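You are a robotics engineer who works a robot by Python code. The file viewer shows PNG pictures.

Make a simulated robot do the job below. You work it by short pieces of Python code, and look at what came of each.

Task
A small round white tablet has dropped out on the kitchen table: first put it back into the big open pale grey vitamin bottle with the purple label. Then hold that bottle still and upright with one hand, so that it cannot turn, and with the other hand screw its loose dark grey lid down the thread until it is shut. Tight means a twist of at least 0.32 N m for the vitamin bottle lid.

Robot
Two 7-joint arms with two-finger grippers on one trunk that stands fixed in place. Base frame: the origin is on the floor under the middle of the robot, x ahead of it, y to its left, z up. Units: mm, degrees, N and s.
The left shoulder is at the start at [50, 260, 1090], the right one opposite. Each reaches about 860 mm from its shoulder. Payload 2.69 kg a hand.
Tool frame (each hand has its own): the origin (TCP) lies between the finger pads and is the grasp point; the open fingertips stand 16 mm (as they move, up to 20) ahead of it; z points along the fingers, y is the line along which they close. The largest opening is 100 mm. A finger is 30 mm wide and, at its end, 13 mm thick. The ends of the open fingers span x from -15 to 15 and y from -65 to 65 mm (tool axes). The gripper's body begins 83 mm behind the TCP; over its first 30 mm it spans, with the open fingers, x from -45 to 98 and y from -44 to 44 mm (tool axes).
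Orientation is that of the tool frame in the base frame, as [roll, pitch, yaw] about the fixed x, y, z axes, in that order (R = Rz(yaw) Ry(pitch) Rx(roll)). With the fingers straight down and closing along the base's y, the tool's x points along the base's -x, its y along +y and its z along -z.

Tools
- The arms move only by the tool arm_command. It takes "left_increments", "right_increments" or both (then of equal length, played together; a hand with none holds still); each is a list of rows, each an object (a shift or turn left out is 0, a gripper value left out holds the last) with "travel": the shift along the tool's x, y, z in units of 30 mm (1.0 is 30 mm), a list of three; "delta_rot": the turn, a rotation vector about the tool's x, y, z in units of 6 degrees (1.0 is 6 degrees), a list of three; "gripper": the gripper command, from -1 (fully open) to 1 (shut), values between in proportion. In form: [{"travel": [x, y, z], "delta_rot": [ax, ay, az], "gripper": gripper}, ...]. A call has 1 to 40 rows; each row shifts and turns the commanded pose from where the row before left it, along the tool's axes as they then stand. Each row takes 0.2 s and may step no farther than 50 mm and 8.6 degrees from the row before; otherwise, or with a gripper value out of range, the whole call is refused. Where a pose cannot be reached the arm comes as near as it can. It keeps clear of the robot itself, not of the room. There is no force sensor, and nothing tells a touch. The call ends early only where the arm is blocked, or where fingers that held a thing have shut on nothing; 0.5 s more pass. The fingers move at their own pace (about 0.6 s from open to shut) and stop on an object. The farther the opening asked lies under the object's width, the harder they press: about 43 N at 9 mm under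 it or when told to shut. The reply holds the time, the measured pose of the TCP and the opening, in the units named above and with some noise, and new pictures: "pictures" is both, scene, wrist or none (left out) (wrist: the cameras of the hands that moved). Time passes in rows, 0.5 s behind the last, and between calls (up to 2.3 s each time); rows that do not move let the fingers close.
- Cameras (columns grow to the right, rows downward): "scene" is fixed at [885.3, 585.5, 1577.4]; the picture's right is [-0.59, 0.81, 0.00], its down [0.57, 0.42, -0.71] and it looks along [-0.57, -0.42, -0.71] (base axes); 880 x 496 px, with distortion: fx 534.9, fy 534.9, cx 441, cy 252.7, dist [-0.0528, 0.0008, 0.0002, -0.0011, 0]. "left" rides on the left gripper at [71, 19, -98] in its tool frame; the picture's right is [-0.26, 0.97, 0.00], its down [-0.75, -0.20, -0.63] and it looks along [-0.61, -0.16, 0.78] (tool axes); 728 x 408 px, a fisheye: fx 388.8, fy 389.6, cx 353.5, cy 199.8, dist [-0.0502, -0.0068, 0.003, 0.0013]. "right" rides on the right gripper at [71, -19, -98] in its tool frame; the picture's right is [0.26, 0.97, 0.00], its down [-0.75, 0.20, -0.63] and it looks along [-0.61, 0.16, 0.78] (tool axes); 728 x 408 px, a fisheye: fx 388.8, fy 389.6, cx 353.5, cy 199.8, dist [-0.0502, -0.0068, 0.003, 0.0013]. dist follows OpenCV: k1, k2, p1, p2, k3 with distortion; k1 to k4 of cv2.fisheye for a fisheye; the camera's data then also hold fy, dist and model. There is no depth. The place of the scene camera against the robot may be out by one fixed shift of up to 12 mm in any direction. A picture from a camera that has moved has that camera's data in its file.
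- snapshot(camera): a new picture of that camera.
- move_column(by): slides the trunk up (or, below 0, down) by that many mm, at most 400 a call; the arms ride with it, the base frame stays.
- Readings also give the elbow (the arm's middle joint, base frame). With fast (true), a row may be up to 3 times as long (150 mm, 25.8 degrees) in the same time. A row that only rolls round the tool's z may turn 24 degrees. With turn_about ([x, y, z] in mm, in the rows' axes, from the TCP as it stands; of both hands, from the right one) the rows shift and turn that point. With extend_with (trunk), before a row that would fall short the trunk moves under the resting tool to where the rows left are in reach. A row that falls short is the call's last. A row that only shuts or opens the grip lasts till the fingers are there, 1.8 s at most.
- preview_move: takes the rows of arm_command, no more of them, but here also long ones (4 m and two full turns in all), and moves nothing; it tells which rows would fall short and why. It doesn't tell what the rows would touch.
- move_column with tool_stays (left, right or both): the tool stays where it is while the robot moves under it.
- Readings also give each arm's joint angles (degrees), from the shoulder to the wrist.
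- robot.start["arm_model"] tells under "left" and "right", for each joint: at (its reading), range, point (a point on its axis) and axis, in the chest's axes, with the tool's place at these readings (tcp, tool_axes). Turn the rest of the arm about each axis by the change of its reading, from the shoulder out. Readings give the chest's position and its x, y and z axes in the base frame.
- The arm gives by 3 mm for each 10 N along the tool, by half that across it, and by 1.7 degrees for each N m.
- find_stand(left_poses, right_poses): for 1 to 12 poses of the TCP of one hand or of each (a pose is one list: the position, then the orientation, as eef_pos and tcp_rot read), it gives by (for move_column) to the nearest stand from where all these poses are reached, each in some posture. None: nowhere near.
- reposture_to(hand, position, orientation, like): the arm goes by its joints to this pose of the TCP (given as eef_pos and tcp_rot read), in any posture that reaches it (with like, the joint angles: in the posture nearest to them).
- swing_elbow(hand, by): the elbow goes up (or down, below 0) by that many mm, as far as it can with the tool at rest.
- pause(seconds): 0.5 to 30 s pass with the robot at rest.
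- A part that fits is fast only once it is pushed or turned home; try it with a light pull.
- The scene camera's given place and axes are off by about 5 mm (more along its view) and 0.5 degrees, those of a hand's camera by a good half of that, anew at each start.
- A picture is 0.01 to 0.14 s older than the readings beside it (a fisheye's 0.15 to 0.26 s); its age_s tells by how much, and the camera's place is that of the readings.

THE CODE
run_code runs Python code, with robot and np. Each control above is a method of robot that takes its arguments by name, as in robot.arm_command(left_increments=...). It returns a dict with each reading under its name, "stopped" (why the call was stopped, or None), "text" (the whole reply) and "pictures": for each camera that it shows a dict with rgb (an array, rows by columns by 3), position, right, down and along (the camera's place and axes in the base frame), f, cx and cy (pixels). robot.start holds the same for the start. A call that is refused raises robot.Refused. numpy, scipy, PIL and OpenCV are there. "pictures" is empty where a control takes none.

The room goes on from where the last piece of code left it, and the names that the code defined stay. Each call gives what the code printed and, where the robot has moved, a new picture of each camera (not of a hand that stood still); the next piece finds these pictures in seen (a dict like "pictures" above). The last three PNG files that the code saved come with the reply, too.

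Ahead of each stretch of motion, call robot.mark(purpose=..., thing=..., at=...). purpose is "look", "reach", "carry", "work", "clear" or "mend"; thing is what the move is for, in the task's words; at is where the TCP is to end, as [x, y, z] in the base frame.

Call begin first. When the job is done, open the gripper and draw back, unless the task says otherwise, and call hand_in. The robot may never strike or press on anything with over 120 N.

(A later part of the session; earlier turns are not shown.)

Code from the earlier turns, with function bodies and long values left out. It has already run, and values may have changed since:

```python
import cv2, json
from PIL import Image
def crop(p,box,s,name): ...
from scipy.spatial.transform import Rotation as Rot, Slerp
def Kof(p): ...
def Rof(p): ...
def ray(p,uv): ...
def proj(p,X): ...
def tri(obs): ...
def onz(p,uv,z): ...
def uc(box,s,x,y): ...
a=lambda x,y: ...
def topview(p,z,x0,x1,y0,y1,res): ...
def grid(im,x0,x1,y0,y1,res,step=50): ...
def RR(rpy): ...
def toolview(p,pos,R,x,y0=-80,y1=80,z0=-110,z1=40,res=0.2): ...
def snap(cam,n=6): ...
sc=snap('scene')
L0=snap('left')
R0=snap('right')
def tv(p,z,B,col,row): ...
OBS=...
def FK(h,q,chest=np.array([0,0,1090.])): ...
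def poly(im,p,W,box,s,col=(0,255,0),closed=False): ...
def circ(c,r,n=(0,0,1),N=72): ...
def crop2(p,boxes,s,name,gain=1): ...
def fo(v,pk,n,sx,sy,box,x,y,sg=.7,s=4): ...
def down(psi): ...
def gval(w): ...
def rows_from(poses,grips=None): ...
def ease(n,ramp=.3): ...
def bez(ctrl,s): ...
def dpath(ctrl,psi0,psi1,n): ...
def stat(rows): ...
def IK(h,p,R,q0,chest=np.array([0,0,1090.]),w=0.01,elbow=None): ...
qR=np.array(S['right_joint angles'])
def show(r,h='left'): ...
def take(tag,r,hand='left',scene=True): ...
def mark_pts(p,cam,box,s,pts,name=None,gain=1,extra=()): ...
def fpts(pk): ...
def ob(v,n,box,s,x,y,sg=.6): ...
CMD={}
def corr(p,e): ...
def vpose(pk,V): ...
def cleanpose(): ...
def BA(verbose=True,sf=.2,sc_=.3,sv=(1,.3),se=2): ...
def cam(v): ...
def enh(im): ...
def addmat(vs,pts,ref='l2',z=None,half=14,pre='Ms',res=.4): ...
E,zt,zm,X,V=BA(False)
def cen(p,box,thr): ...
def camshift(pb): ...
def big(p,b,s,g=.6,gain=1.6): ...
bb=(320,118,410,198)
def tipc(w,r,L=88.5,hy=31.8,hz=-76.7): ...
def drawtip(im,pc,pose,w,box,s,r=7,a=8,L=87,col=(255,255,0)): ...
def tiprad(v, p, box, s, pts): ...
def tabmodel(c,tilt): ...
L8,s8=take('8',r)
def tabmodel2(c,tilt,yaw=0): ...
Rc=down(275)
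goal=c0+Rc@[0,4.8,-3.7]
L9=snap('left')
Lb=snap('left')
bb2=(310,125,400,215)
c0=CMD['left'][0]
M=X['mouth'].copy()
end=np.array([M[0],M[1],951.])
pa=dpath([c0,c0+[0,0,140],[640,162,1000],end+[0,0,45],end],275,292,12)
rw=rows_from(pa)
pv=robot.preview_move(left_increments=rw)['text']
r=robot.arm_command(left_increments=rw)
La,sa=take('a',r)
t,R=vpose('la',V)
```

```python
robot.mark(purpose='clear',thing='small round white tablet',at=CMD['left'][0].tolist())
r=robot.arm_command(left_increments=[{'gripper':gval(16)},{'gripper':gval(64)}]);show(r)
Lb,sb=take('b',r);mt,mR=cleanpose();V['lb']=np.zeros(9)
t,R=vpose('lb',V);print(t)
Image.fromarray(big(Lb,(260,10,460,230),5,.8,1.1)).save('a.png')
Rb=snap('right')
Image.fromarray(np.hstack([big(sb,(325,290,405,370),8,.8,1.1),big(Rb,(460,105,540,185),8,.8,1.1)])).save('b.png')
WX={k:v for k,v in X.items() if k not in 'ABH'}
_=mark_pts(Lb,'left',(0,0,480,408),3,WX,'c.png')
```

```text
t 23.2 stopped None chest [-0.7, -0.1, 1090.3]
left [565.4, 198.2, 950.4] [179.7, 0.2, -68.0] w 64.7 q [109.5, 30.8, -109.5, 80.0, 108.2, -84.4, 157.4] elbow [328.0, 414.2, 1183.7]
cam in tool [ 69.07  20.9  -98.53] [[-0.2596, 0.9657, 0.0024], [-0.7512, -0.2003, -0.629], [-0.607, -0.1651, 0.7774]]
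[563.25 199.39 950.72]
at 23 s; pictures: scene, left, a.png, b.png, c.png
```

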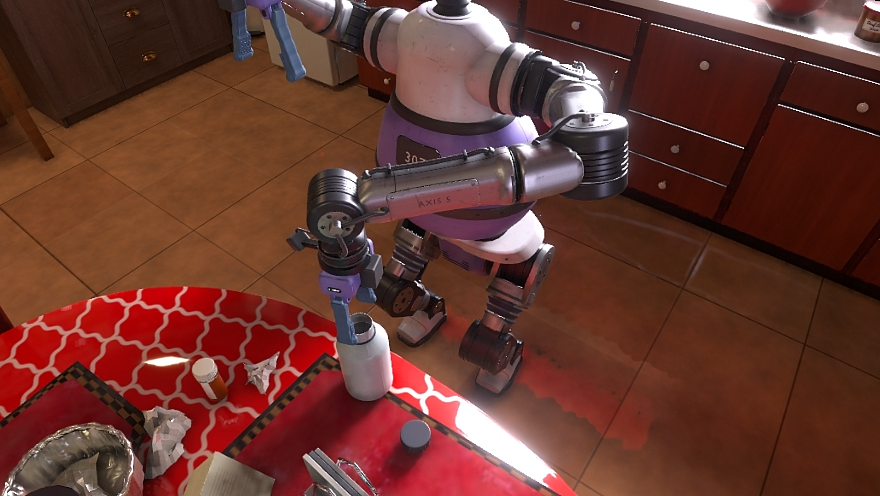

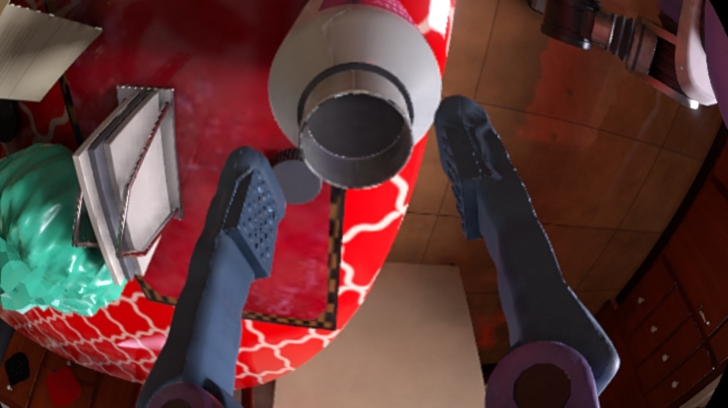

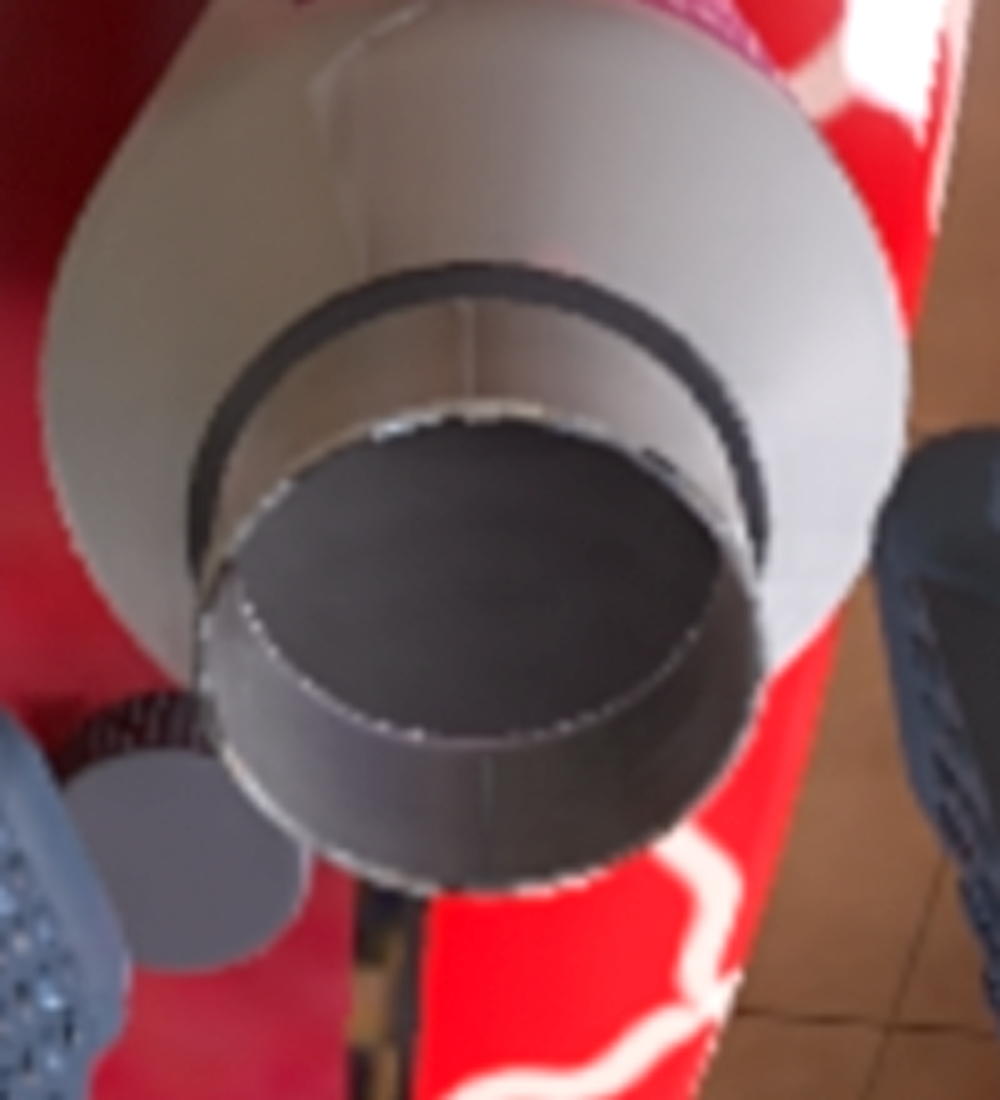

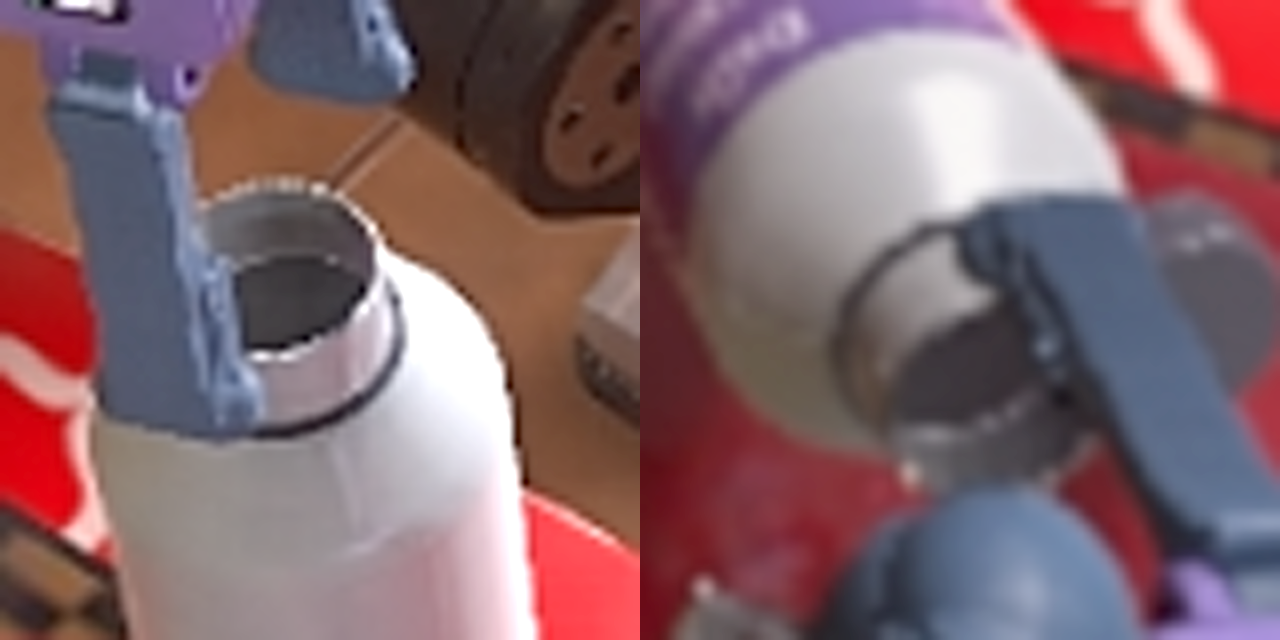

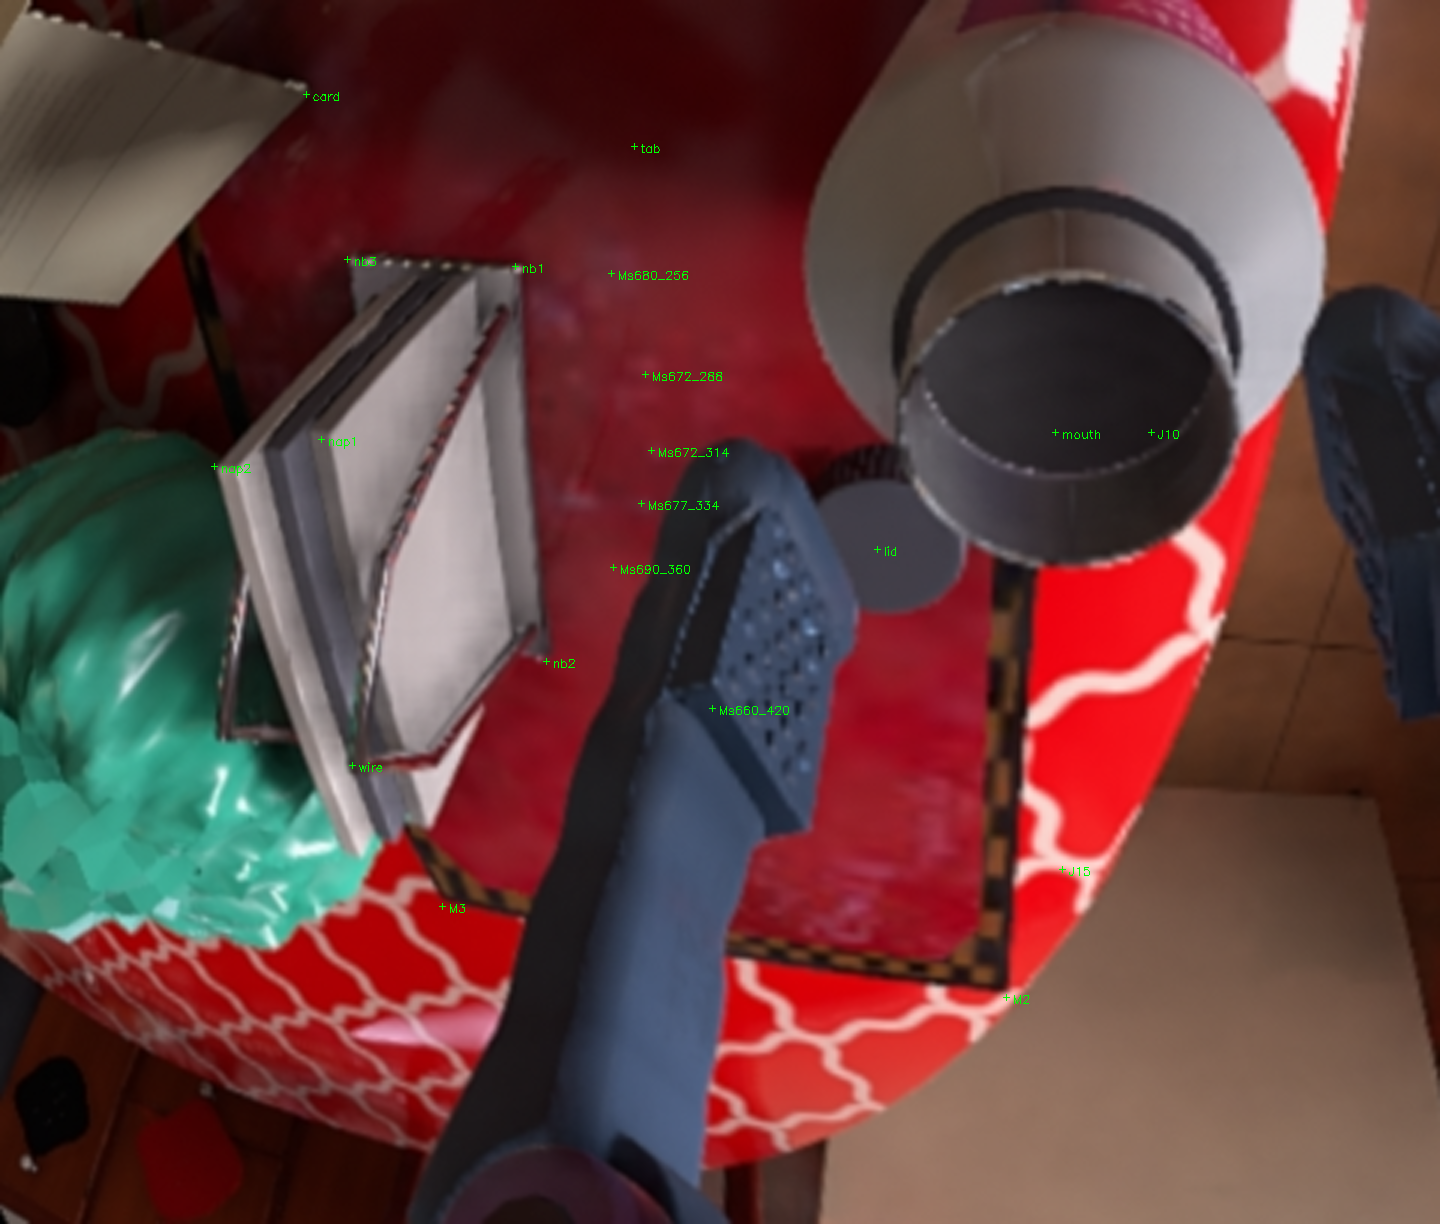

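```python
for n,x,y,sg in(('card',308,86,1),('nb3',350,254,1),('nb1',523,266,1),('nb2',550,660,1),('nap2',217,462,1),('nap1',320,430,1),('wire',358,762,1.5),('M3',444,898,.8),('M2',1008,991,.8),('J15',1061,862,1),('lid',888,546,.8)): ob('lb',n,(0,0),3,x,y,sg)
addmat(['lb'],[(672,288),(672,314),(677,334),(680,256)],half=9)
def fitcirc(pc,uvs,z):
    W=onz(pc,np.array(uvs),z)[:,:2];A=np.c_[2*W,np.ones(len(W))];s=np.linalg.lstsq(A,(W**2).sum(1),rcond=None)[0]
    rad=np.sqrt(s[2]+s[0]**2+s[1]**2);return np.r_[s[:2],z],rad,np.std(np.linalg.norm(W-s[:2],axis=1))
rimB=[uc((260,10),5,*a) for a in[(480,410),(385,428),(280,492),(215,590),(202,680),(245,780),(330,855),(430,889),(520,890),(600,875),(700,805),(760,700),(756,600),(715,510),(650,452),(560,418)]]
c_,rad,sd=fitcirc(cam('lb'),rimB,926);print(c_,rad,sd)
OBS.append(('lb','mouth',proj(cam('lb'),c_),.5))
E,zt,zm,X,V=BA(False);M=X['mouth'];print('mouth',M,'lid',X['lid'],V['lb'],E['left'],E['right'])
print(fitcirc(cam('lb'),rimB,M[2]))
rimS=[uc((270,230),8,*a) for a in[(720,663),(660,680),(610,730),(605,780),(625,810),(670,835),(715,836),(770,818),(810,780),(822,730),(800,692),(760,670)]]
print('scene rim',fitcirc(cam('s0'),rimS,M[2]))
t,R=vpose('lb',V);print('pose',t,R[:,2]*57.3,'mouth in tool',R.T@(M-t))
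ring=[uc((260,10),5,*a) for a in[(480,261),(350,290),(250,375),(195,480),(190,550),(600,290),(700,372),(760,480),(768,540)]]
for z in(904,906,908): print(fitcirc(cam('lb'),ring,z))
lidp=[uc((220,0),4,*a) for a in[(812,173),(745,198),(716,262),(742,327),(812,355),(882,327),(908,265),(880,198)]]
print('lid',fitcirc(cam('l1'),lidp,X['lid'][2]))
ex=[circ([M[0],M[1],z],rr) for z,rr in((zm+6,39),(820,39),(872,39),(906,22),(M[2],20))]
Image.fromarray(np.hstack([mark_pts(sc,'scene',(315,300,415,410),6,{},extra=ex),mark_pts(R0,'right',(440,70,540,180),6,{},extra=ex),mark_pts(L0,'left',(155,100,255,210),6,{},extra=ex)])).save('a.png')
d=np.abs(sb['rgb'].astype(int)-sc['rgb']).max(2);d2=np.abs(Rb['rgb'].astype(int)-R0['rgb']).max(2)
Image.fromarray(np.hstack([Rb['rgb'],np.dstack([np.clip(d2*3,0,255).astype(np.uint8)]*3)])).save('b.png')
```

```text
Ms672_288 lb 0.99 [-1.76 -0.56] | 
Ms672_314 lb 0.73 [-1.04 -0.88] | 
Ms677_334 lb 0.58 [-0.64 -1.04] | 
Ms680_256 lb 0.95 [-1.44 -0.56] | 
[561.88 198.36 926.  ] 20.261928891379355 0.14959606067792805
cost 58.0 188 zt 758.9 2.5 zm 761.5 2.4 tab [670.46 217.25 765.81]
mouth [563.34 199.07 925.18] lid [599.34 328.99 780.62] [-0.79 -0.78 -0.22 -0.21 -0.06 -0.12  0.    0.    0.  ] [-0.52 -0.49  3.15 -0.04  0.06  0.2   0.1  -0.02 -0.01] [ 2.68  0.62 -6.15 -0.12  0.3   0.02 -0.03 -0.05 -0.04]
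(array([563.31, 199.08, 925.18]), np.float64(20.417419061295593), np.float64(0.15537978399006694))
scene rim (array([563.89, 199.11, 925.18]), np.float64(20.52647836076969), np.float64(0.18913425430120337))
pose [564.22 199.12 950.67] [ -0.12   0.25 -57.3 ] mouth in tool [-0.16  0.83 25.49]
(array([563.69, 199.13, 904.  ]), np.float64(23.518303463166387), np.float64(0.34649274418151044))
(array([563.83, 198.12, 906.  ]), np.float64(23.186422904559606), np.float64(0.34160318207206086))
(array([563.97, 197.1 , 908.  ]), np.float64(22.85454234594548), np.float64(0.3367136199625408))
lid (array([599.25, 329.3 , 780.62]), np.float64(24.063432607915193), np.float64(0.1889141593530675))
at 23 s; pictures: a.png, b.png
```

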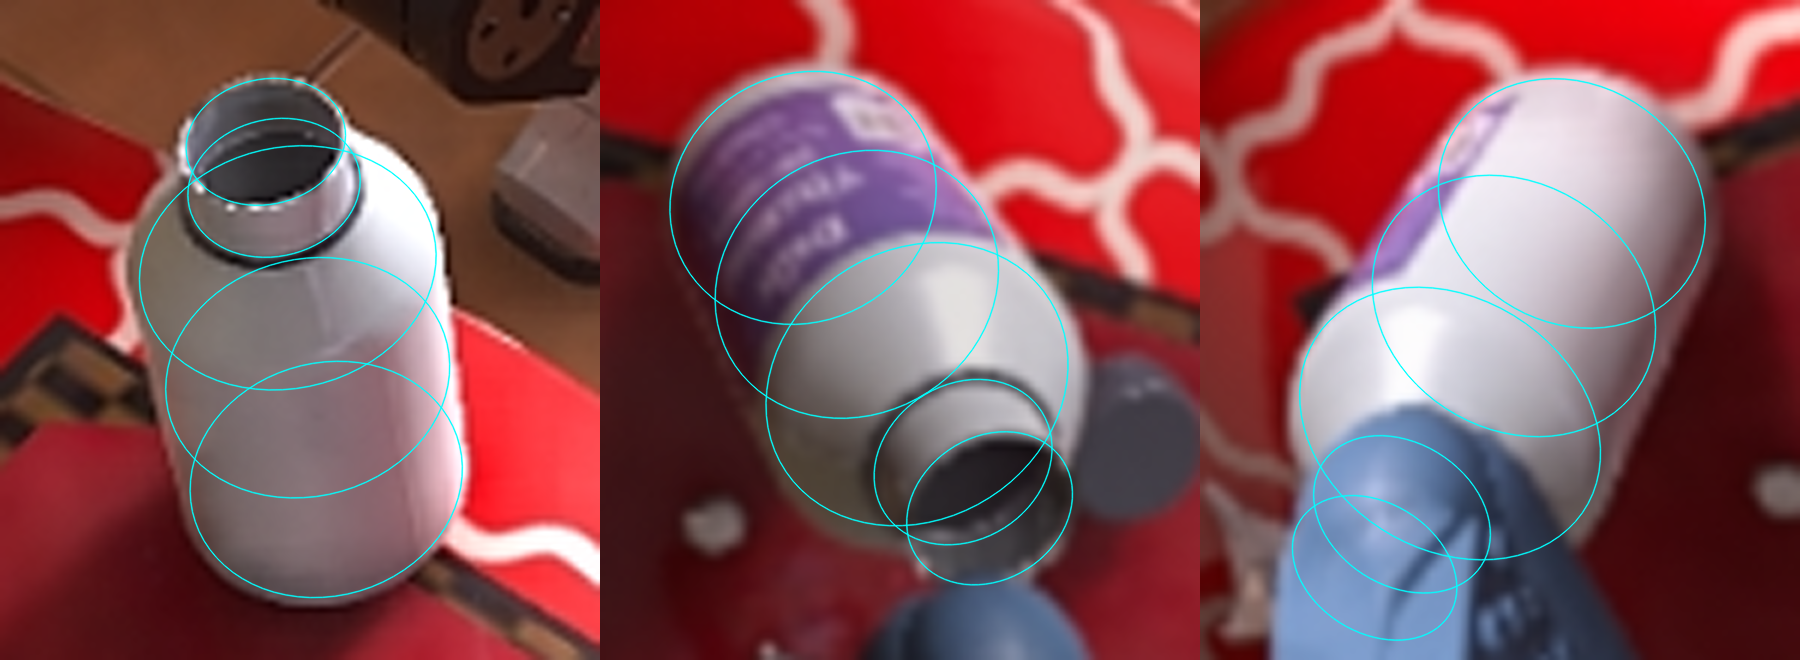

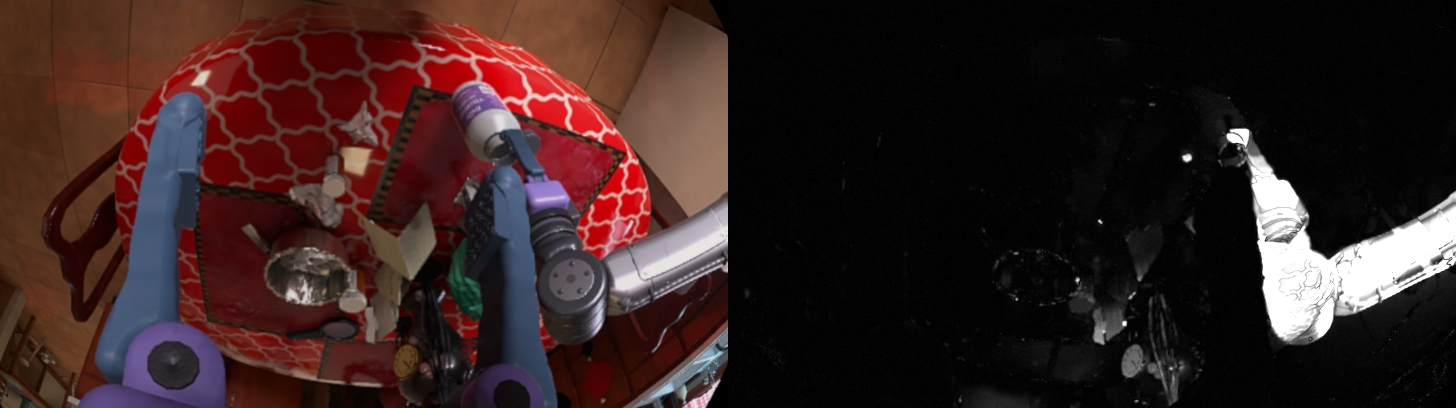

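```python
def side(th,pitch=0,up=True):
    z=np.array([np.cos(np.radians(th))*np.cos(np.radians(pitch)),np.sin(np.radians(th))*np.cos(np.radians(pitch)),-np.sin(np.radians(pitch))])
    y=np.cross(z,[0,0,1.]);y/=np.linalg.norm(y);y=y if up else -y
    return np.array([np.cross(y,z),y,z]).T
pr0=np.array([442.9,-43.0,1229.5]);Rr0=down(180)
def rpath(ctrl,Ra,Rb,n,long=False):
    s=ease(n,.2);rv=Rot.from_matrix(Rb@Ra.T).as_rotvec()
    if long: rv=rv-2*np.pi*rv/np.linalg.norm(rv)
    return [(p,Rot.from_rotvec(rv*u).as_matrix()@Ra) for p,u in zip(bez(ctrl,s),s)]
for th,up in((42,True),(30,True),(55,True)):
    Rg=side(th,0,up);g=np.array([563.5,199.1,828]);pre=g-Rg[:,2]*85
    for long in(False,True):
        pa=rpath([pr0,[420,-10,1000],pre-Rg[:,2]*110,pre],Rr0,Rg,30,long)
        q=qR.copy();out=[]
        for p,R in pa+[(g,Rg)]:
            q,e=IK('right',p,R,q);out.append(np.r_[q,e])
        print(th,long,stat(rows_from(pa)));print(np.array(out)[[6,12,18,24,30,31]].round(0))
        print(robot.preview_move(right_increments=rows_from(pa+[(g,Rg)]))['text'])
```

```text
42 False (30, np.float64(18.8), np.float64(5.9))
[[ 118.   21.  -82.   84.  -55.   96.  -93.    0.]
 [ 103.   36.  -86.  108.  -63.   59.  -68.    0.]
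 [  82.   40.  -91.  120. -110.   24.  -21.    0.]
 [  25.   19.  -57.  110. -164.   25.    2.    0.]
 [   5.  -11.  -37.   93. -164.   15.  -21.    0.]
 [  19.  -19.  -35.   72. -163.    9.  -21.    0.]]
every row is in reach
42 True (30, np.float64(18.8), np.float64(8.2))
[[ 127.    5.  -90.   80.  -71.  115. -128.    0.]
 [ 126.   -8. -104.  101.  -94.  110. -142.    0.]
 [ 115.  -23. -125.  110. -128.  111. -155.    0.]
 [ 108.  -23. -144.  110. -164.   94. -172.   51.]
 [ 119.  -23. -145.  106. -164.   64. -172.  135.]
 [ 115.  -23. -146.   91. -164.   50. -172.  153.]]
right hand would fall short: row 22, 23, 24, 25, 26, 27, 28, 29, 30, 31 (row 22: joint 2, 7 at its end (1 is at the shoulder); short by 19.0 mm and 8.0 degrees; another posture of the arm reaches the last pose; with extend_with the robot looks for a place from which the rows are in reach)
30 False (30, np.float64(19.0), np.float64(6.2))
[[ 118.   22.  -82.   86.  -56.   94.  -92.    0.]
 [ 104.   37.  -87.  113.  -70.   54.  -60.    0.]
 [  72.   37.  -83.  126. -138.   36.    1.    0.]
 [  -4.  -10.  -36.  112. -164.   34.  -41.    0.]
 [  -5.  -23.  -32.   90. -164.    7.  -38.   13.]
 [  15.  -23.  -31.   70. -164.    2.  -27.   24.]]
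every row is in reach
30 True (30, np.float64(19.0), np.float64(7.8))
[[ 127.    4.  -91.   78.  -69.  115. -129.    0.]
 [ 125.  -10. -104.   95.  -89.  112. -144.    0.]
 [ 111.  -23. -119.  103. -122.  115. -163.    5.]
 [ 104.  -23. -141.  109. -164.   98. -172.   65.]
 [ 117.  -23. -144.  106. -164.   67. -172.  128.]
 [ 113.  -23. -146.   90. -164.   53. -172.  144.]]
right hand would fall short: row 18, 19, 20, 21, 22, 23, 24, 25, 26, 27, 28, 29, 30, 31 (row 18: joint 2, 6 at its end (1 is at the shoulder); short by 8.0 mm and 3.0 degrees; another posture of the arm reaches the last pose; with extend_with the robot looks for a place from which the rows are in reach)
55 False (30, np.float64(18.6), np.float64(5.5))
[[ 118.   20.  -82.   82.  -54.   98.  -95.    0.]
 [ 102.   34.  -85.  102.  -58.   65.  -76.    0.]
 [  85.   40.  -93.  112.  -70.   27.  -60.    0.]
 [  77.   28. -112.  103.  -65.  -19.  -53.    0.]
 [  65.   16. -106.   90.  -60.  -34.  -51.    0.]
 [  65.    2. -103.   70.  -65.  -28.  -41.    0.]]
every row is in reach
55 True (30, np.float64(18.6), np.float64(8.5))
[[ 127.    6.  -89.   83.  -73.  114. -127.    0.]
 [ 127.   -5. -106.  107. -100.  107. -139.    0.]
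 [ 119.  -23. -132.  116. -136.  106. -146.    0.]
 [ 112.  -23. -146.  111. -164.   89. -172.   63.]
 [ 121.  -23. -146.  106. -164.   61. -172.  153.]
 [ 117.  -23. -145.   91. -164.   46. -172.  170.]]
right hand would fall short: row 22, 23, 24, 25, 26, 27, 28, 29, 30, 31 (row 22: joint 2, 3, 5 at its end (1 is at the shoulder); short by 18.0 mm and 8.0 degrees; another posture of the arm reaches the last pose; with extend_with the robot looks for a place from which the rows are in reach)
at 23 s; pictures: scene
```

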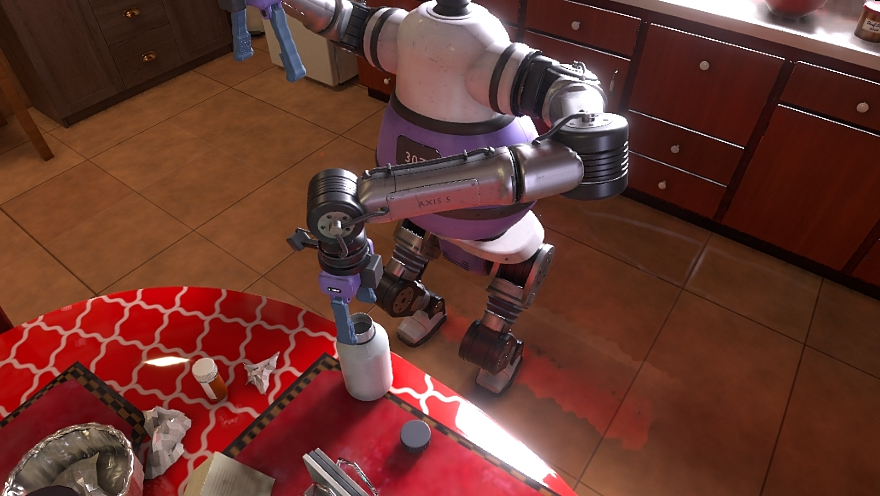

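```python
def boxpts(x,y,z,n=7): return np.array(np.meshgrid(np.linspace(*x,n),np.linspace(*y,n),np.linspace(*z,n))).reshape(3,-1).T
def handpts(w): return np.vstack([boxpts((-45,98),(-46,46),(-125,-83),9),boxpts((-50,50),(-55,55),(-250,-125)),boxpts((-15,15),(w/2,w/2+18),(-10,20),4),boxpts((-15,15),(-w/2-18,-w/2),(-10,20),4)])
def dbottle(W):
    rr=np.linalg.norm(W[:,:2]-M[:2],axis=1);zs=np.linspace(760,926,84);rs=np.interp(zs,[760,875,903,906,926],[42.5,42.5,24,21,21])
    return np.sqrt(np.maximum(rr[:,None]-rs,0)**2+(W[:,2:3]-zs)**2).min()
TH=58;Rg=side(TH);g=np.array([563.5,199.1,832]);pre=g-Rg[:,2]*75
N=26
par=rpath([pr0,[440,-20,1000],pre-Rg[:,2]*100+[0,0,5],pre],Rr0,Rg,N)
c0=CMD['left'][0];lidpre=np.array([599.3,329.1,810])
pal=dpath([c0,c0+[5,30,45],[599.3,335,1000],lidpre+[0,0,90],lidpre],292,314,N)
print('left-bottle',[round(dbottle(handpts(65)@R.T+p)) for p,R in pal])
print('right-bottle',[round(dbottle(handpts(100)@R.T+p)) for p,R in par][-8:],'min z',min((handpts(100)@R.T+p)[:,2].min() for p,R in par))
from scipy.spatial.distance import cdist
print('hand-hand',min(cdist(handpts(65)@a[1].T+a[0],handpts(100)@b[1].T+b[0]).min() for a,b in zip(pal,par)))
rl,rr_=rows_from(pal),rows_from(par);print(stat(rl),stat(rr_))
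pv=robot.preview_move(left_increments=rl,right_increments=rr_)['text'];print(pv)
assert 'every row' in pv and min(dbottle(handpts(65)@R.T+p) for p,R in pal)>10
robot.mark(purpose='reach',thing='vitamin bottle (right hand) and its dark grey lid (left hand)',at=(g-Rg[:,2]*4).tolist())
r=robot.arm_command(left_increments=rl,right_increments=rr_);show(r,'both');CMD['left']=pal[-1];CMD['right']=par[-1]
Lc,sc3=take('c',r);Rc3,_=take('c',r,'right',False);mt,mR=cleanpose();V['lc']=np.zeros(9);V['rc']=np.zeros(9)
_=mark_pts(Lc,'left',(220,30,500,250),4,{},'a.png',1.3,[circ(X['lid'],24)])
ex=[circ([M[0],M[1],z],42.5) for z in(zm+4,800,832,872)]
_=mark_pts(Rc3,'right',(0,0,728,408),2,{k:v for k,v in X.items() if k not in 'ABH'},'b.png',1.3,ex)
```

```text
left-bottle [13, 13, 13, 15, 19, 24, 29, 31, 33, 34, 36, 40, 44, 50, 48, 44, 42, 42, 43, 43, 43, 43, 43, 39, 36, 34, 33]
right-bottle [94, 81, 69, 57, 47, 39, 33, 32] min z 782.0
hand-hand 124.75570265616926
(26, np.float64(13.4), np.float64(1.1)) (26, np.float64(21.3), np.float64(6.3))
every row is in reach
t 28.9 stopped None chest [-0.7, -0.1, 1089.8]
left [599.5, 329.3, 810.3] [179.9, 0.1, -46.3] w 64.7 q [96.8, 38.2, -116.8, 68.5, 104.1, -71.3, 160.5] elbow [319.4, 448.5, 1114.3]
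right [524.2, 135.6, 831.8] [-117.9, -89.8, -3.9] w 100.1 q [45.4, 15.4, -77.8, 87.1, -62.4, -10.8, -69.7] elbow [285.4, -327.4, 866.1]
cam in tool [ 70.54  18.09 -98.39] [[-0.2542, 0.9672, -0.0008], [-0.7535, -0.1985, -0.6268], [-0.6063, -0.1587, 0.7792]]
cam in tool [ 69.98 -19.47 -99.24] [[0.2583, 0.9661, 0.0002], [-0.7499, 0.2006, -0.6305], [-0.6091, 0.1627, 0.7762]]
at 29 s; pictures: scene, right, left, a.png, b.png
```

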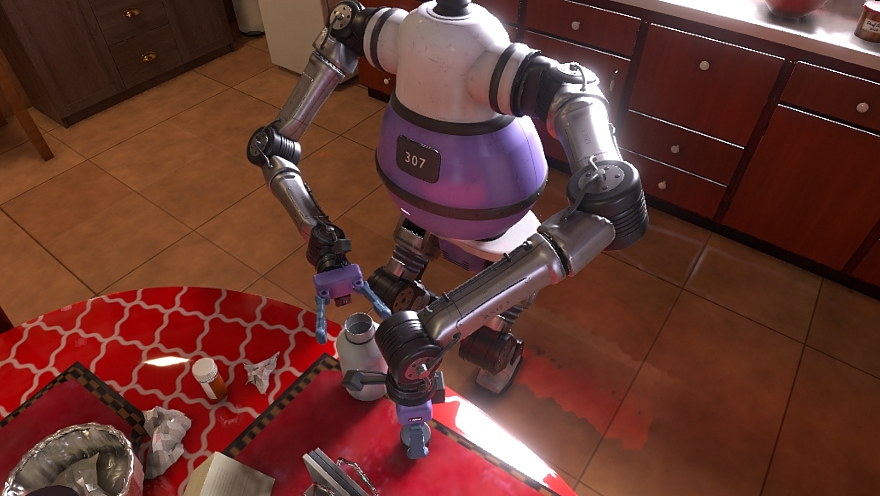

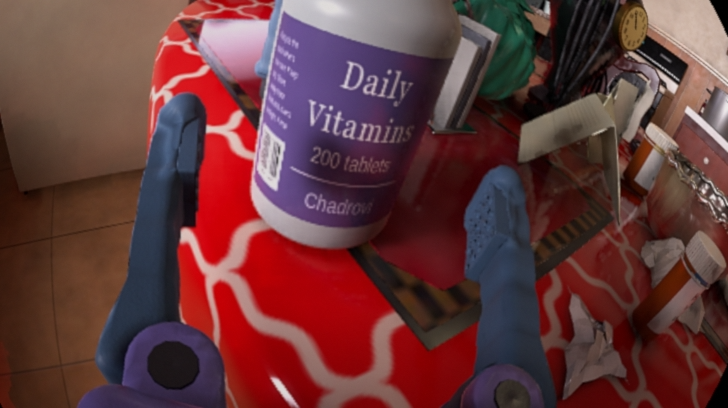

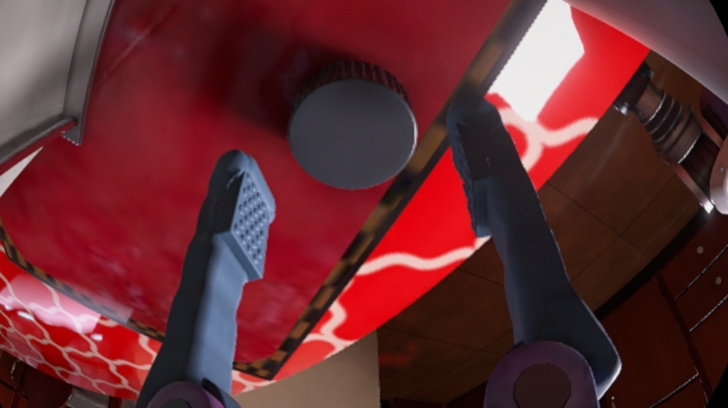

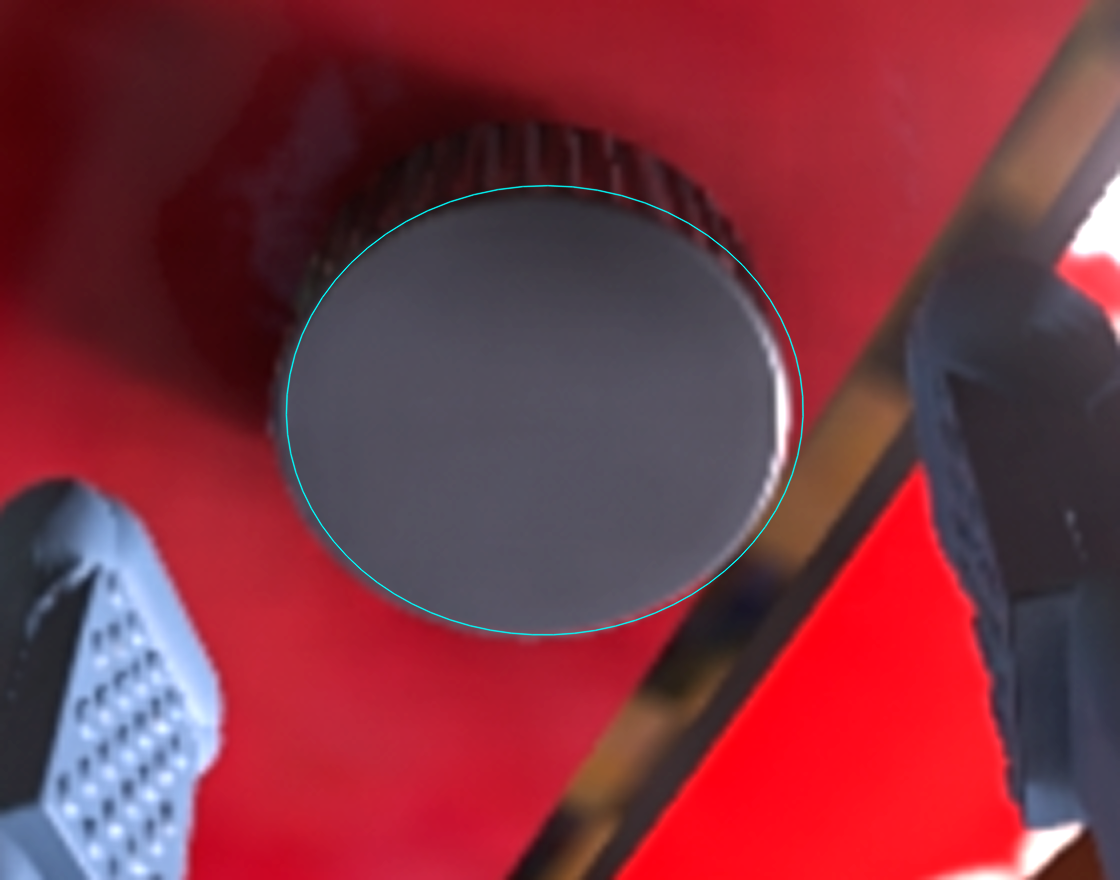

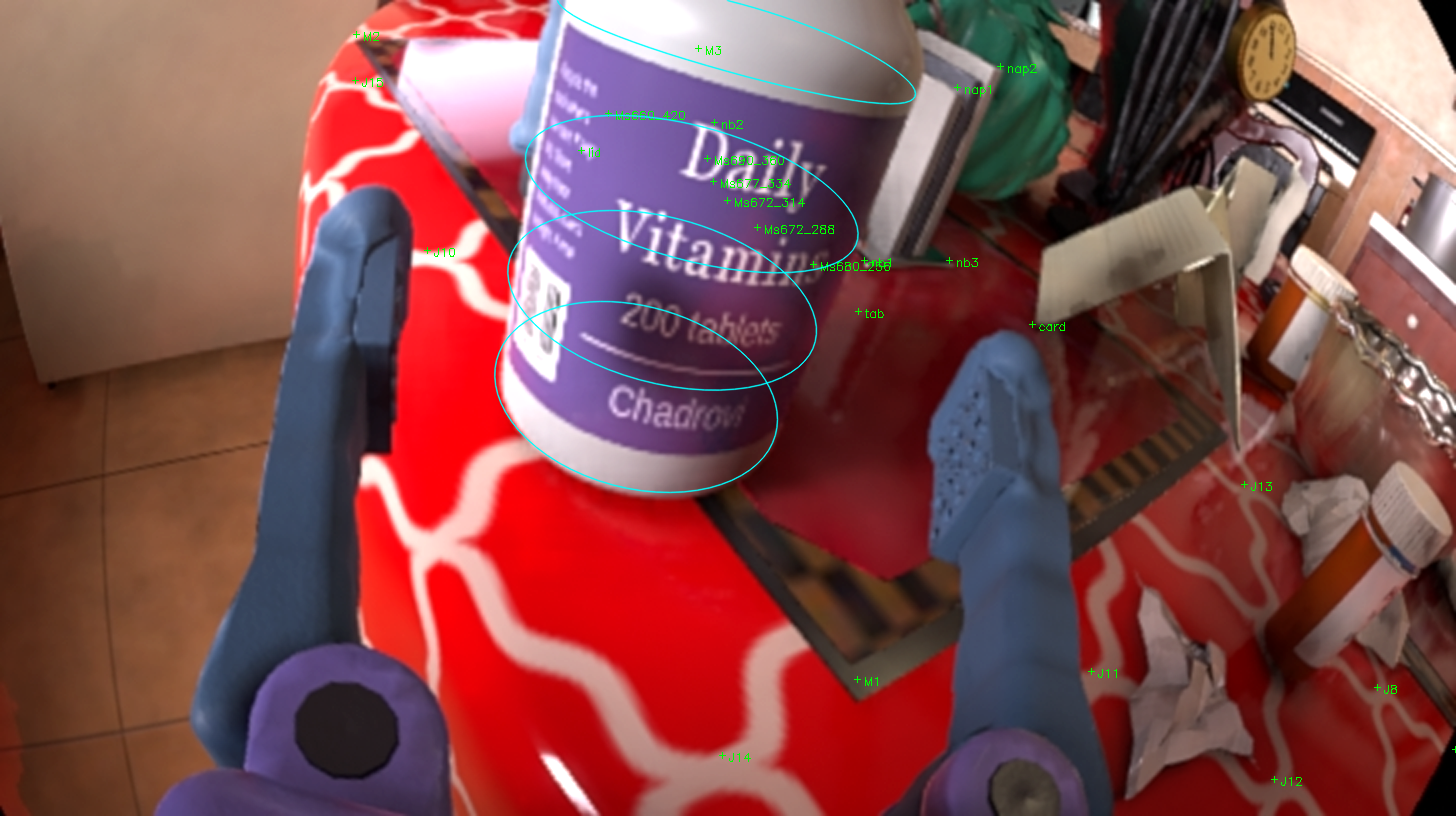

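```python
for n,x,y,sg in(('card',1036,324,1),('nb3',958,265,1.5),('nap2',1003,70,1),('nap1',958,92,1.5),('M2',355,38,1),('J15',358,90,1.5),('J10',430,258,1.2),('J14',722,773,2),('M1',859,700,2.5),('J11',1097,681,2),('J12',1277,783,2)): ob('rc',n,(0,0),2,x,y,sg)
lidC=[uc((220,30),4,*a) for a in[(535,192),(410,220),(310,305),(275,415),(305,520),(400,607),(530,637),(660,606),(755,520),(791,415),(757,305),(660,218)]]
c_,rad,sd=fitcirc(cam('lc'),lidC,780.3);print(c_,rad,sd)
OBS.append(('lc','lid',proj(cam('lc'),c_),.5));ob('lc','M2',(0,0),1,271,381,1);ob('lc','nb2',(0,0),1,81,146,1)
addmat(['lc'],[(672,288),(672,314),(677,334),(660,420),(690,360)],half=9)
E,zt,zm,X,V=BA(False);M=X['mouth'];print('mouth',M,'lid',X['lid'],V['lc'],V['rc'],E['left'],E['right'])
t,R=vpose('lc',V);c_,rad,sd=fitcirc(cam('lc'),lidC,X['lid'][2]);print('lid',c_,rad,'in tool',R.T@(c_-t),'tilt',R[:,2]*57.3)
t,R=vpose('rc',V);print('right pose',t,(R*57.3)[2],'axis in tool',R.T@(np.r_[M[:2],832]-t))
def mk(p,pc,box,s,extra,gain=1.1,gm=.8):
    im=big(p,box,s,gm,gain)
    for W in extra: poly(im,pc,W,box,s,(0,255,255))
    return im
Image.fromarray(mk(Rc3,cam('rc'),(230,0,490,260),4,[circ([M[0],M[1],z],42.5) for z in(zm+4,800,832,872)])).save('a.png')
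```

```text
[600.05 330.07 780.3 ] 23.941995353381706 0.1415179524861363
Ms672_288 lc 0.12 [-6.16 -6.16] | 
Ms672_314 lc 0.37 [ 0.56 -2.24] | 
Ms677_334 lc 0.91 [1.36 0.24] | 
Ms660_420 lc 0.87 [ 1.84 -0.24] | 
Ms690_360 lc 0.84 [-0.56  1.28] | 
cost 76.4 222 zt 756.6 1.2 zm 759.2 1.3 tab [670.81 217.34 763.62]
mouth [563.43 199.11 923.1 ] lid [599.44 329.19 778.79] [ 1.   -0.4  -0.52 -0.13 -0.02  0.02  0.    0.    0.  ] [-0.14 -0.3   0.46 -0.02 -0.26  0.25  0.    0.    0.  ] [-0.34 -1.7   4.74 -0.04 -0.01  0.21  0.06  0.01 -0.01] [ 2.75 -0.61 -4.56 -0.14  0.26  0.05 -0.06 -0.04 -0.05]
lid [599.39 329.25 778.79] 23.930883316237953 in tool [ 0.16 -0.56 31.79] tilt [ -0.16  -0.09 -57.3 ]
right pose [523.94 136.37 831.54] [57.3  -0.53 -0.12] axis in tool [ 0.62  0.54 74.13]
at 29 s; pictures: a.png
```

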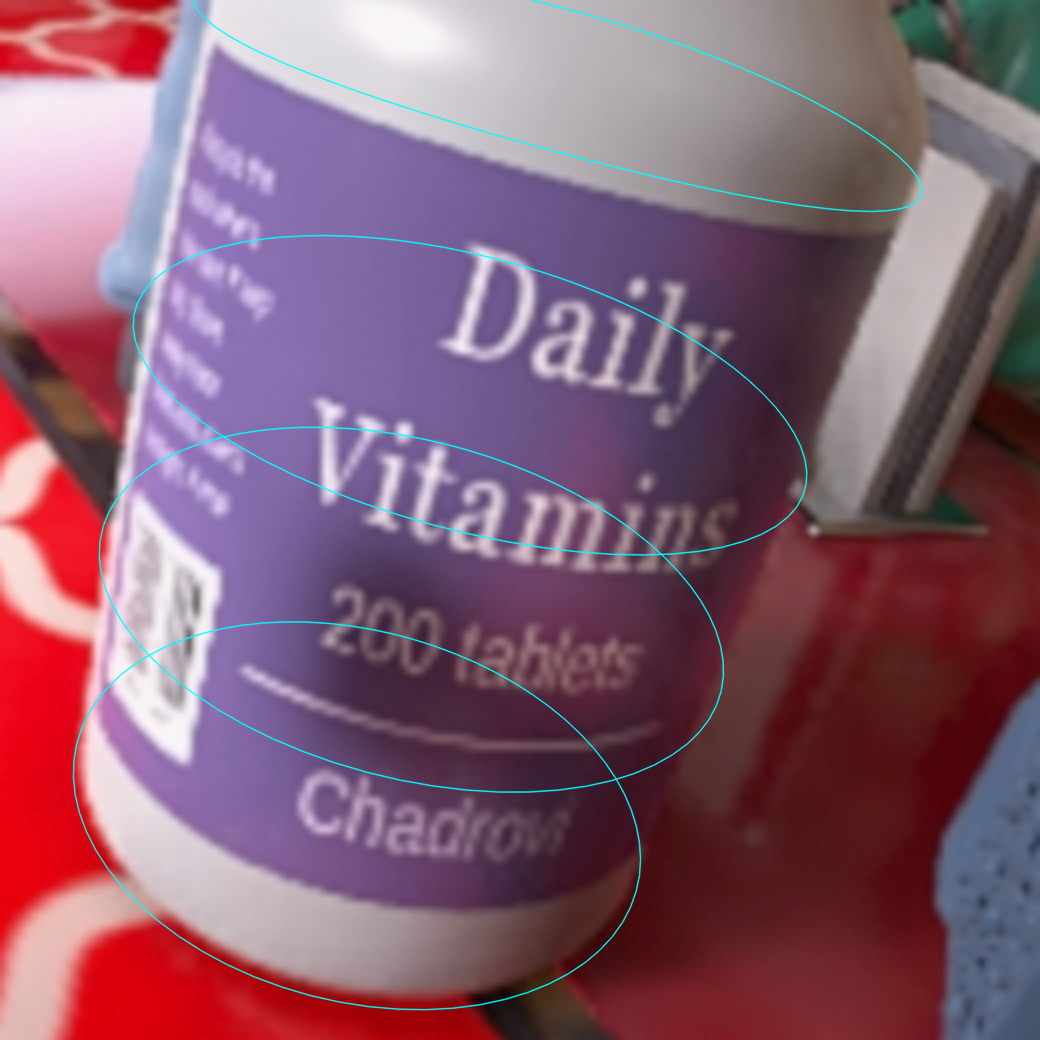

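```python
pr,Rr=CMD['right'];gr=pr+Rr@[0,1.0,68]
pl,Rl=CMD['left'];gl=pl+Rl@[0.1,-0.4,27.3]
N=7
par=[(p,Rr) for p in bez([pr,gr],ease(N))];pal=[(p,Rl) for p in bez([pl,gl],ease(N))]
r=robot.arm_command(left_increments=rows_from(pal),right_increments=rows_from(par));show(r,'both');CMD['left']=pal[-1];CMD['right']=par[-1]
Ld,sd_=take('d',r);Rd,_=take('d',r,'right',False);mt,mR=cleanpose();V['ld']=V['lc'].copy();V['rd']=V['rc'].copy()
t,R=vpose('ld',V)
Image.fromarray(mk(Ld,cam('ld'),(220,60,500,280),4,[circ([0,0,4.3],24)@R.T+t,circ([0,0,23.7],24)@R.T+t])).save('a.png')
```

```text
t 30.7 stopped None chest [-0.7, -0.1, 1089.9]
left [599.9, 329.7, 782.8] [179.9, 0.1, -46.3] w 64.7 q [93.5, 37.4, -116.6, 66.7, 103.1, -69.0, 160.0] elbow [322.0, 445.7, 1099.7]
right [561.4, 194.3, 832.5] [-139.7, -89.9, 18.1] w 100.1 q [41.9, 1.0, -66.0, 70.4, -73.0, -0.6, -69.0] elbow [277.2, -249.4, 847.3]
cam in tool [ 69.84  18.25 -98.29] [[-0.2566, 0.9665, -0.0022], [-0.7524, -0.2011, -0.6272], [-0.6066, -0.1593, 0.7789]]
cam in tool [ 70.35 -18.61 -98.61] [[0.2595, 0.9657, -0.0033], [-0.7499, 0.1994, -0.6308], [-0.6085, 0.1662, 0.776]]
at 31 s; pictures: scene, right, left, a.png
```

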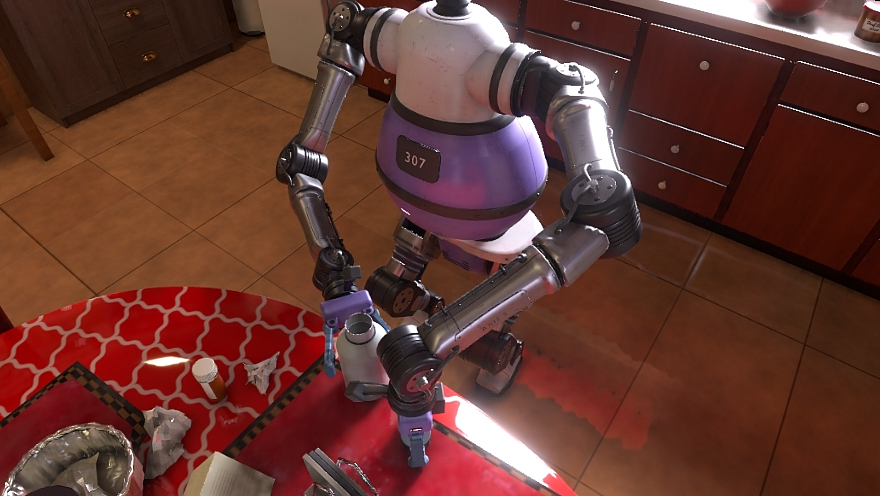

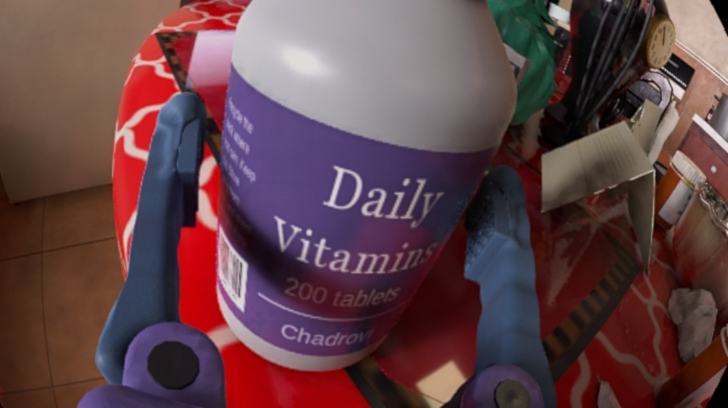

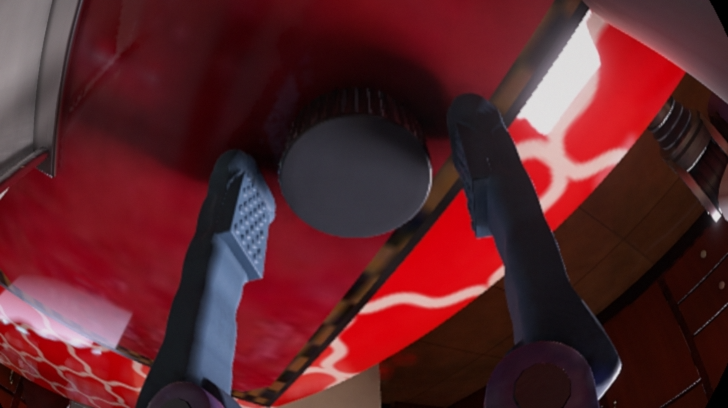

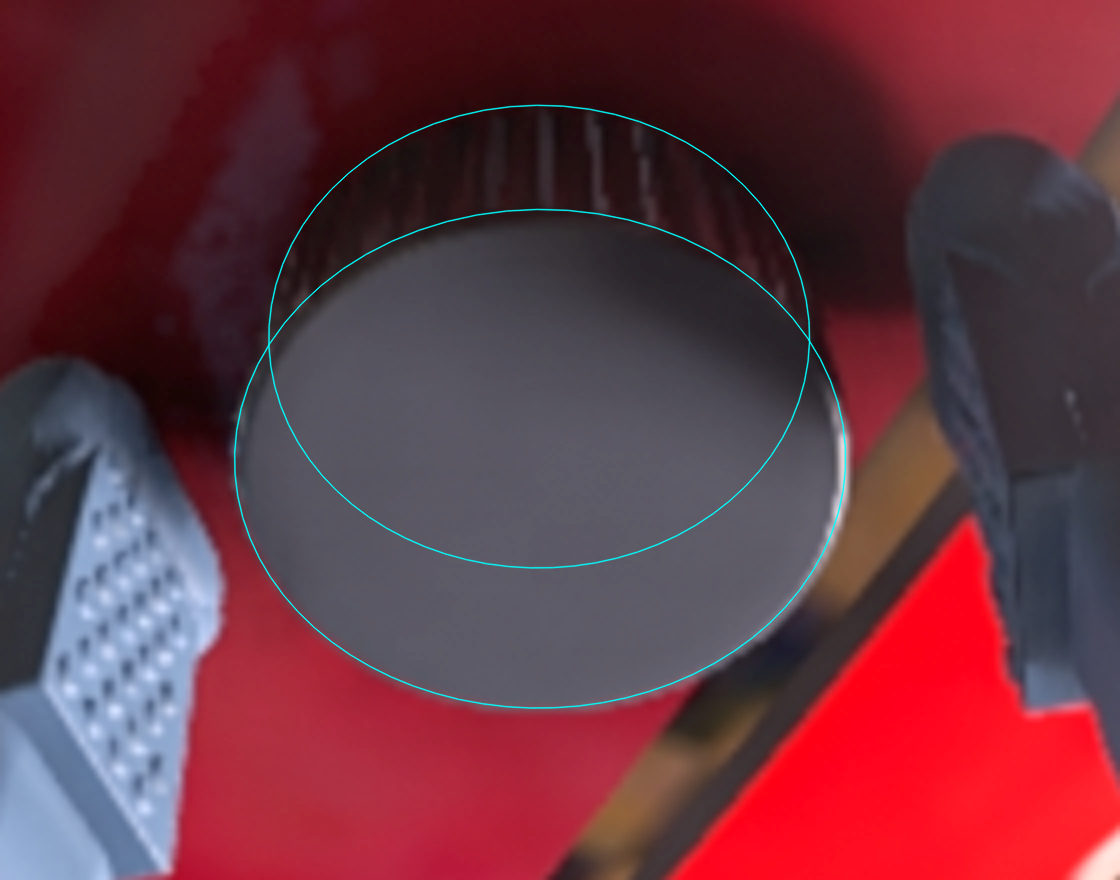

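```python
r=robot.arm_command(left_increments=[{'gripper':gval(w)} for w in(52,45,37)],right_increments=[{'gripper':gval(w)} for w in(89,82,72)]);show(r,'both')
Le,se=take('e',r);Re,_=take('e',r,'right',False);mt,mR=cleanpose();V['le']=V['lc'].copy();V['re']=V['rc'].copy()
t,R=vpose('le',V)
Image.fromarray(mk(Le,cam('le'),(220,60,500,280),4,[circ([0,0,4.3],24)@R.T+t,circ([0,0,23.7],24)@R.T+t])).save('a.png')
ex=[circ(M,20.5),circ(M-[0,0,20.5],23.4),circ([M[0],M[1],zm+5],41.7)]
Image.fromarray(np.hstack([mk(p,cam('s0'),(315,295,405,410),8,ex) for p in(sd_,se)])).save('b.png')
def shift(pa_,pb,box):
    a=cv2.cvtColor(pa_['rgb'],cv2.COLOR_RGB2GRAY).astype(np.float32);b=cv2.cvtColor(pb['rgb'],cv2.COLOR_RGB2GRAY).astype(np.float32)
    k=5;s=10
    A=cv2.resize(a[box[1]:box[3],box[0]:box[2]],None,fx=s,fy=s,interpolation=cv2.INTER_CUBIC);Bm=cv2.resize(b[box[1]-k:box[3]+k,box[0]-k:box[2]+k],None,fx=s,fy=s,interpolation=cv2.INTER_CUBIC)
    _,mx,_,l=cv2.minMaxLoc(cv2.matchTemplate(Bm,A,cv2.TM_CCOEFF_NORMED));return np.array(l)/s-k,round(mx,2)
print('mouth px',shift(sd_,se,(345,314,374,345)),'label px',shift(Rd,Re,(290,170,420,280)))
```

```text
t 32.2 stopped None chest [-0.7, -0.1, 1089.8]
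left [599.9, 329.9, 782.7] [179.9, 0.1, -46.3] w 47.3 q [93.5, 37.4, -116.6, 66.7, 103.1, -68.9, 159.9] elbow [322.0, 445.7, 1099.7]
right [561.6, 194.2, 832.4] [-140.7, -89.9, 18.9] w 80.4 q [41.9, 1.0, -66.1, 70.4, -73.0, -0.6, -68.9] elbow [278.6, -246.2, 849.7]
cam in tool [ 69.91  18.31 -98.29] [[-0.2565, 0.9665, -0.0021], [-0.7525, -0.2011, -0.6271], [-0.6066, -0.1593, 0.7789]]
cam in tool [ 70.45 -18.4  -98.64] [[0.2596, 0.9657, -0.0007], [-0.7499, 0.2011, -0.6303], [-0.6085, 0.1641, 0.7764]]
mouth px (array([-0.2,  0.2]), 0.89) label px (array([3.7, 2.4]), 0.99)
at 32 s; pictures: scene, right, left, a.png, b.png
```

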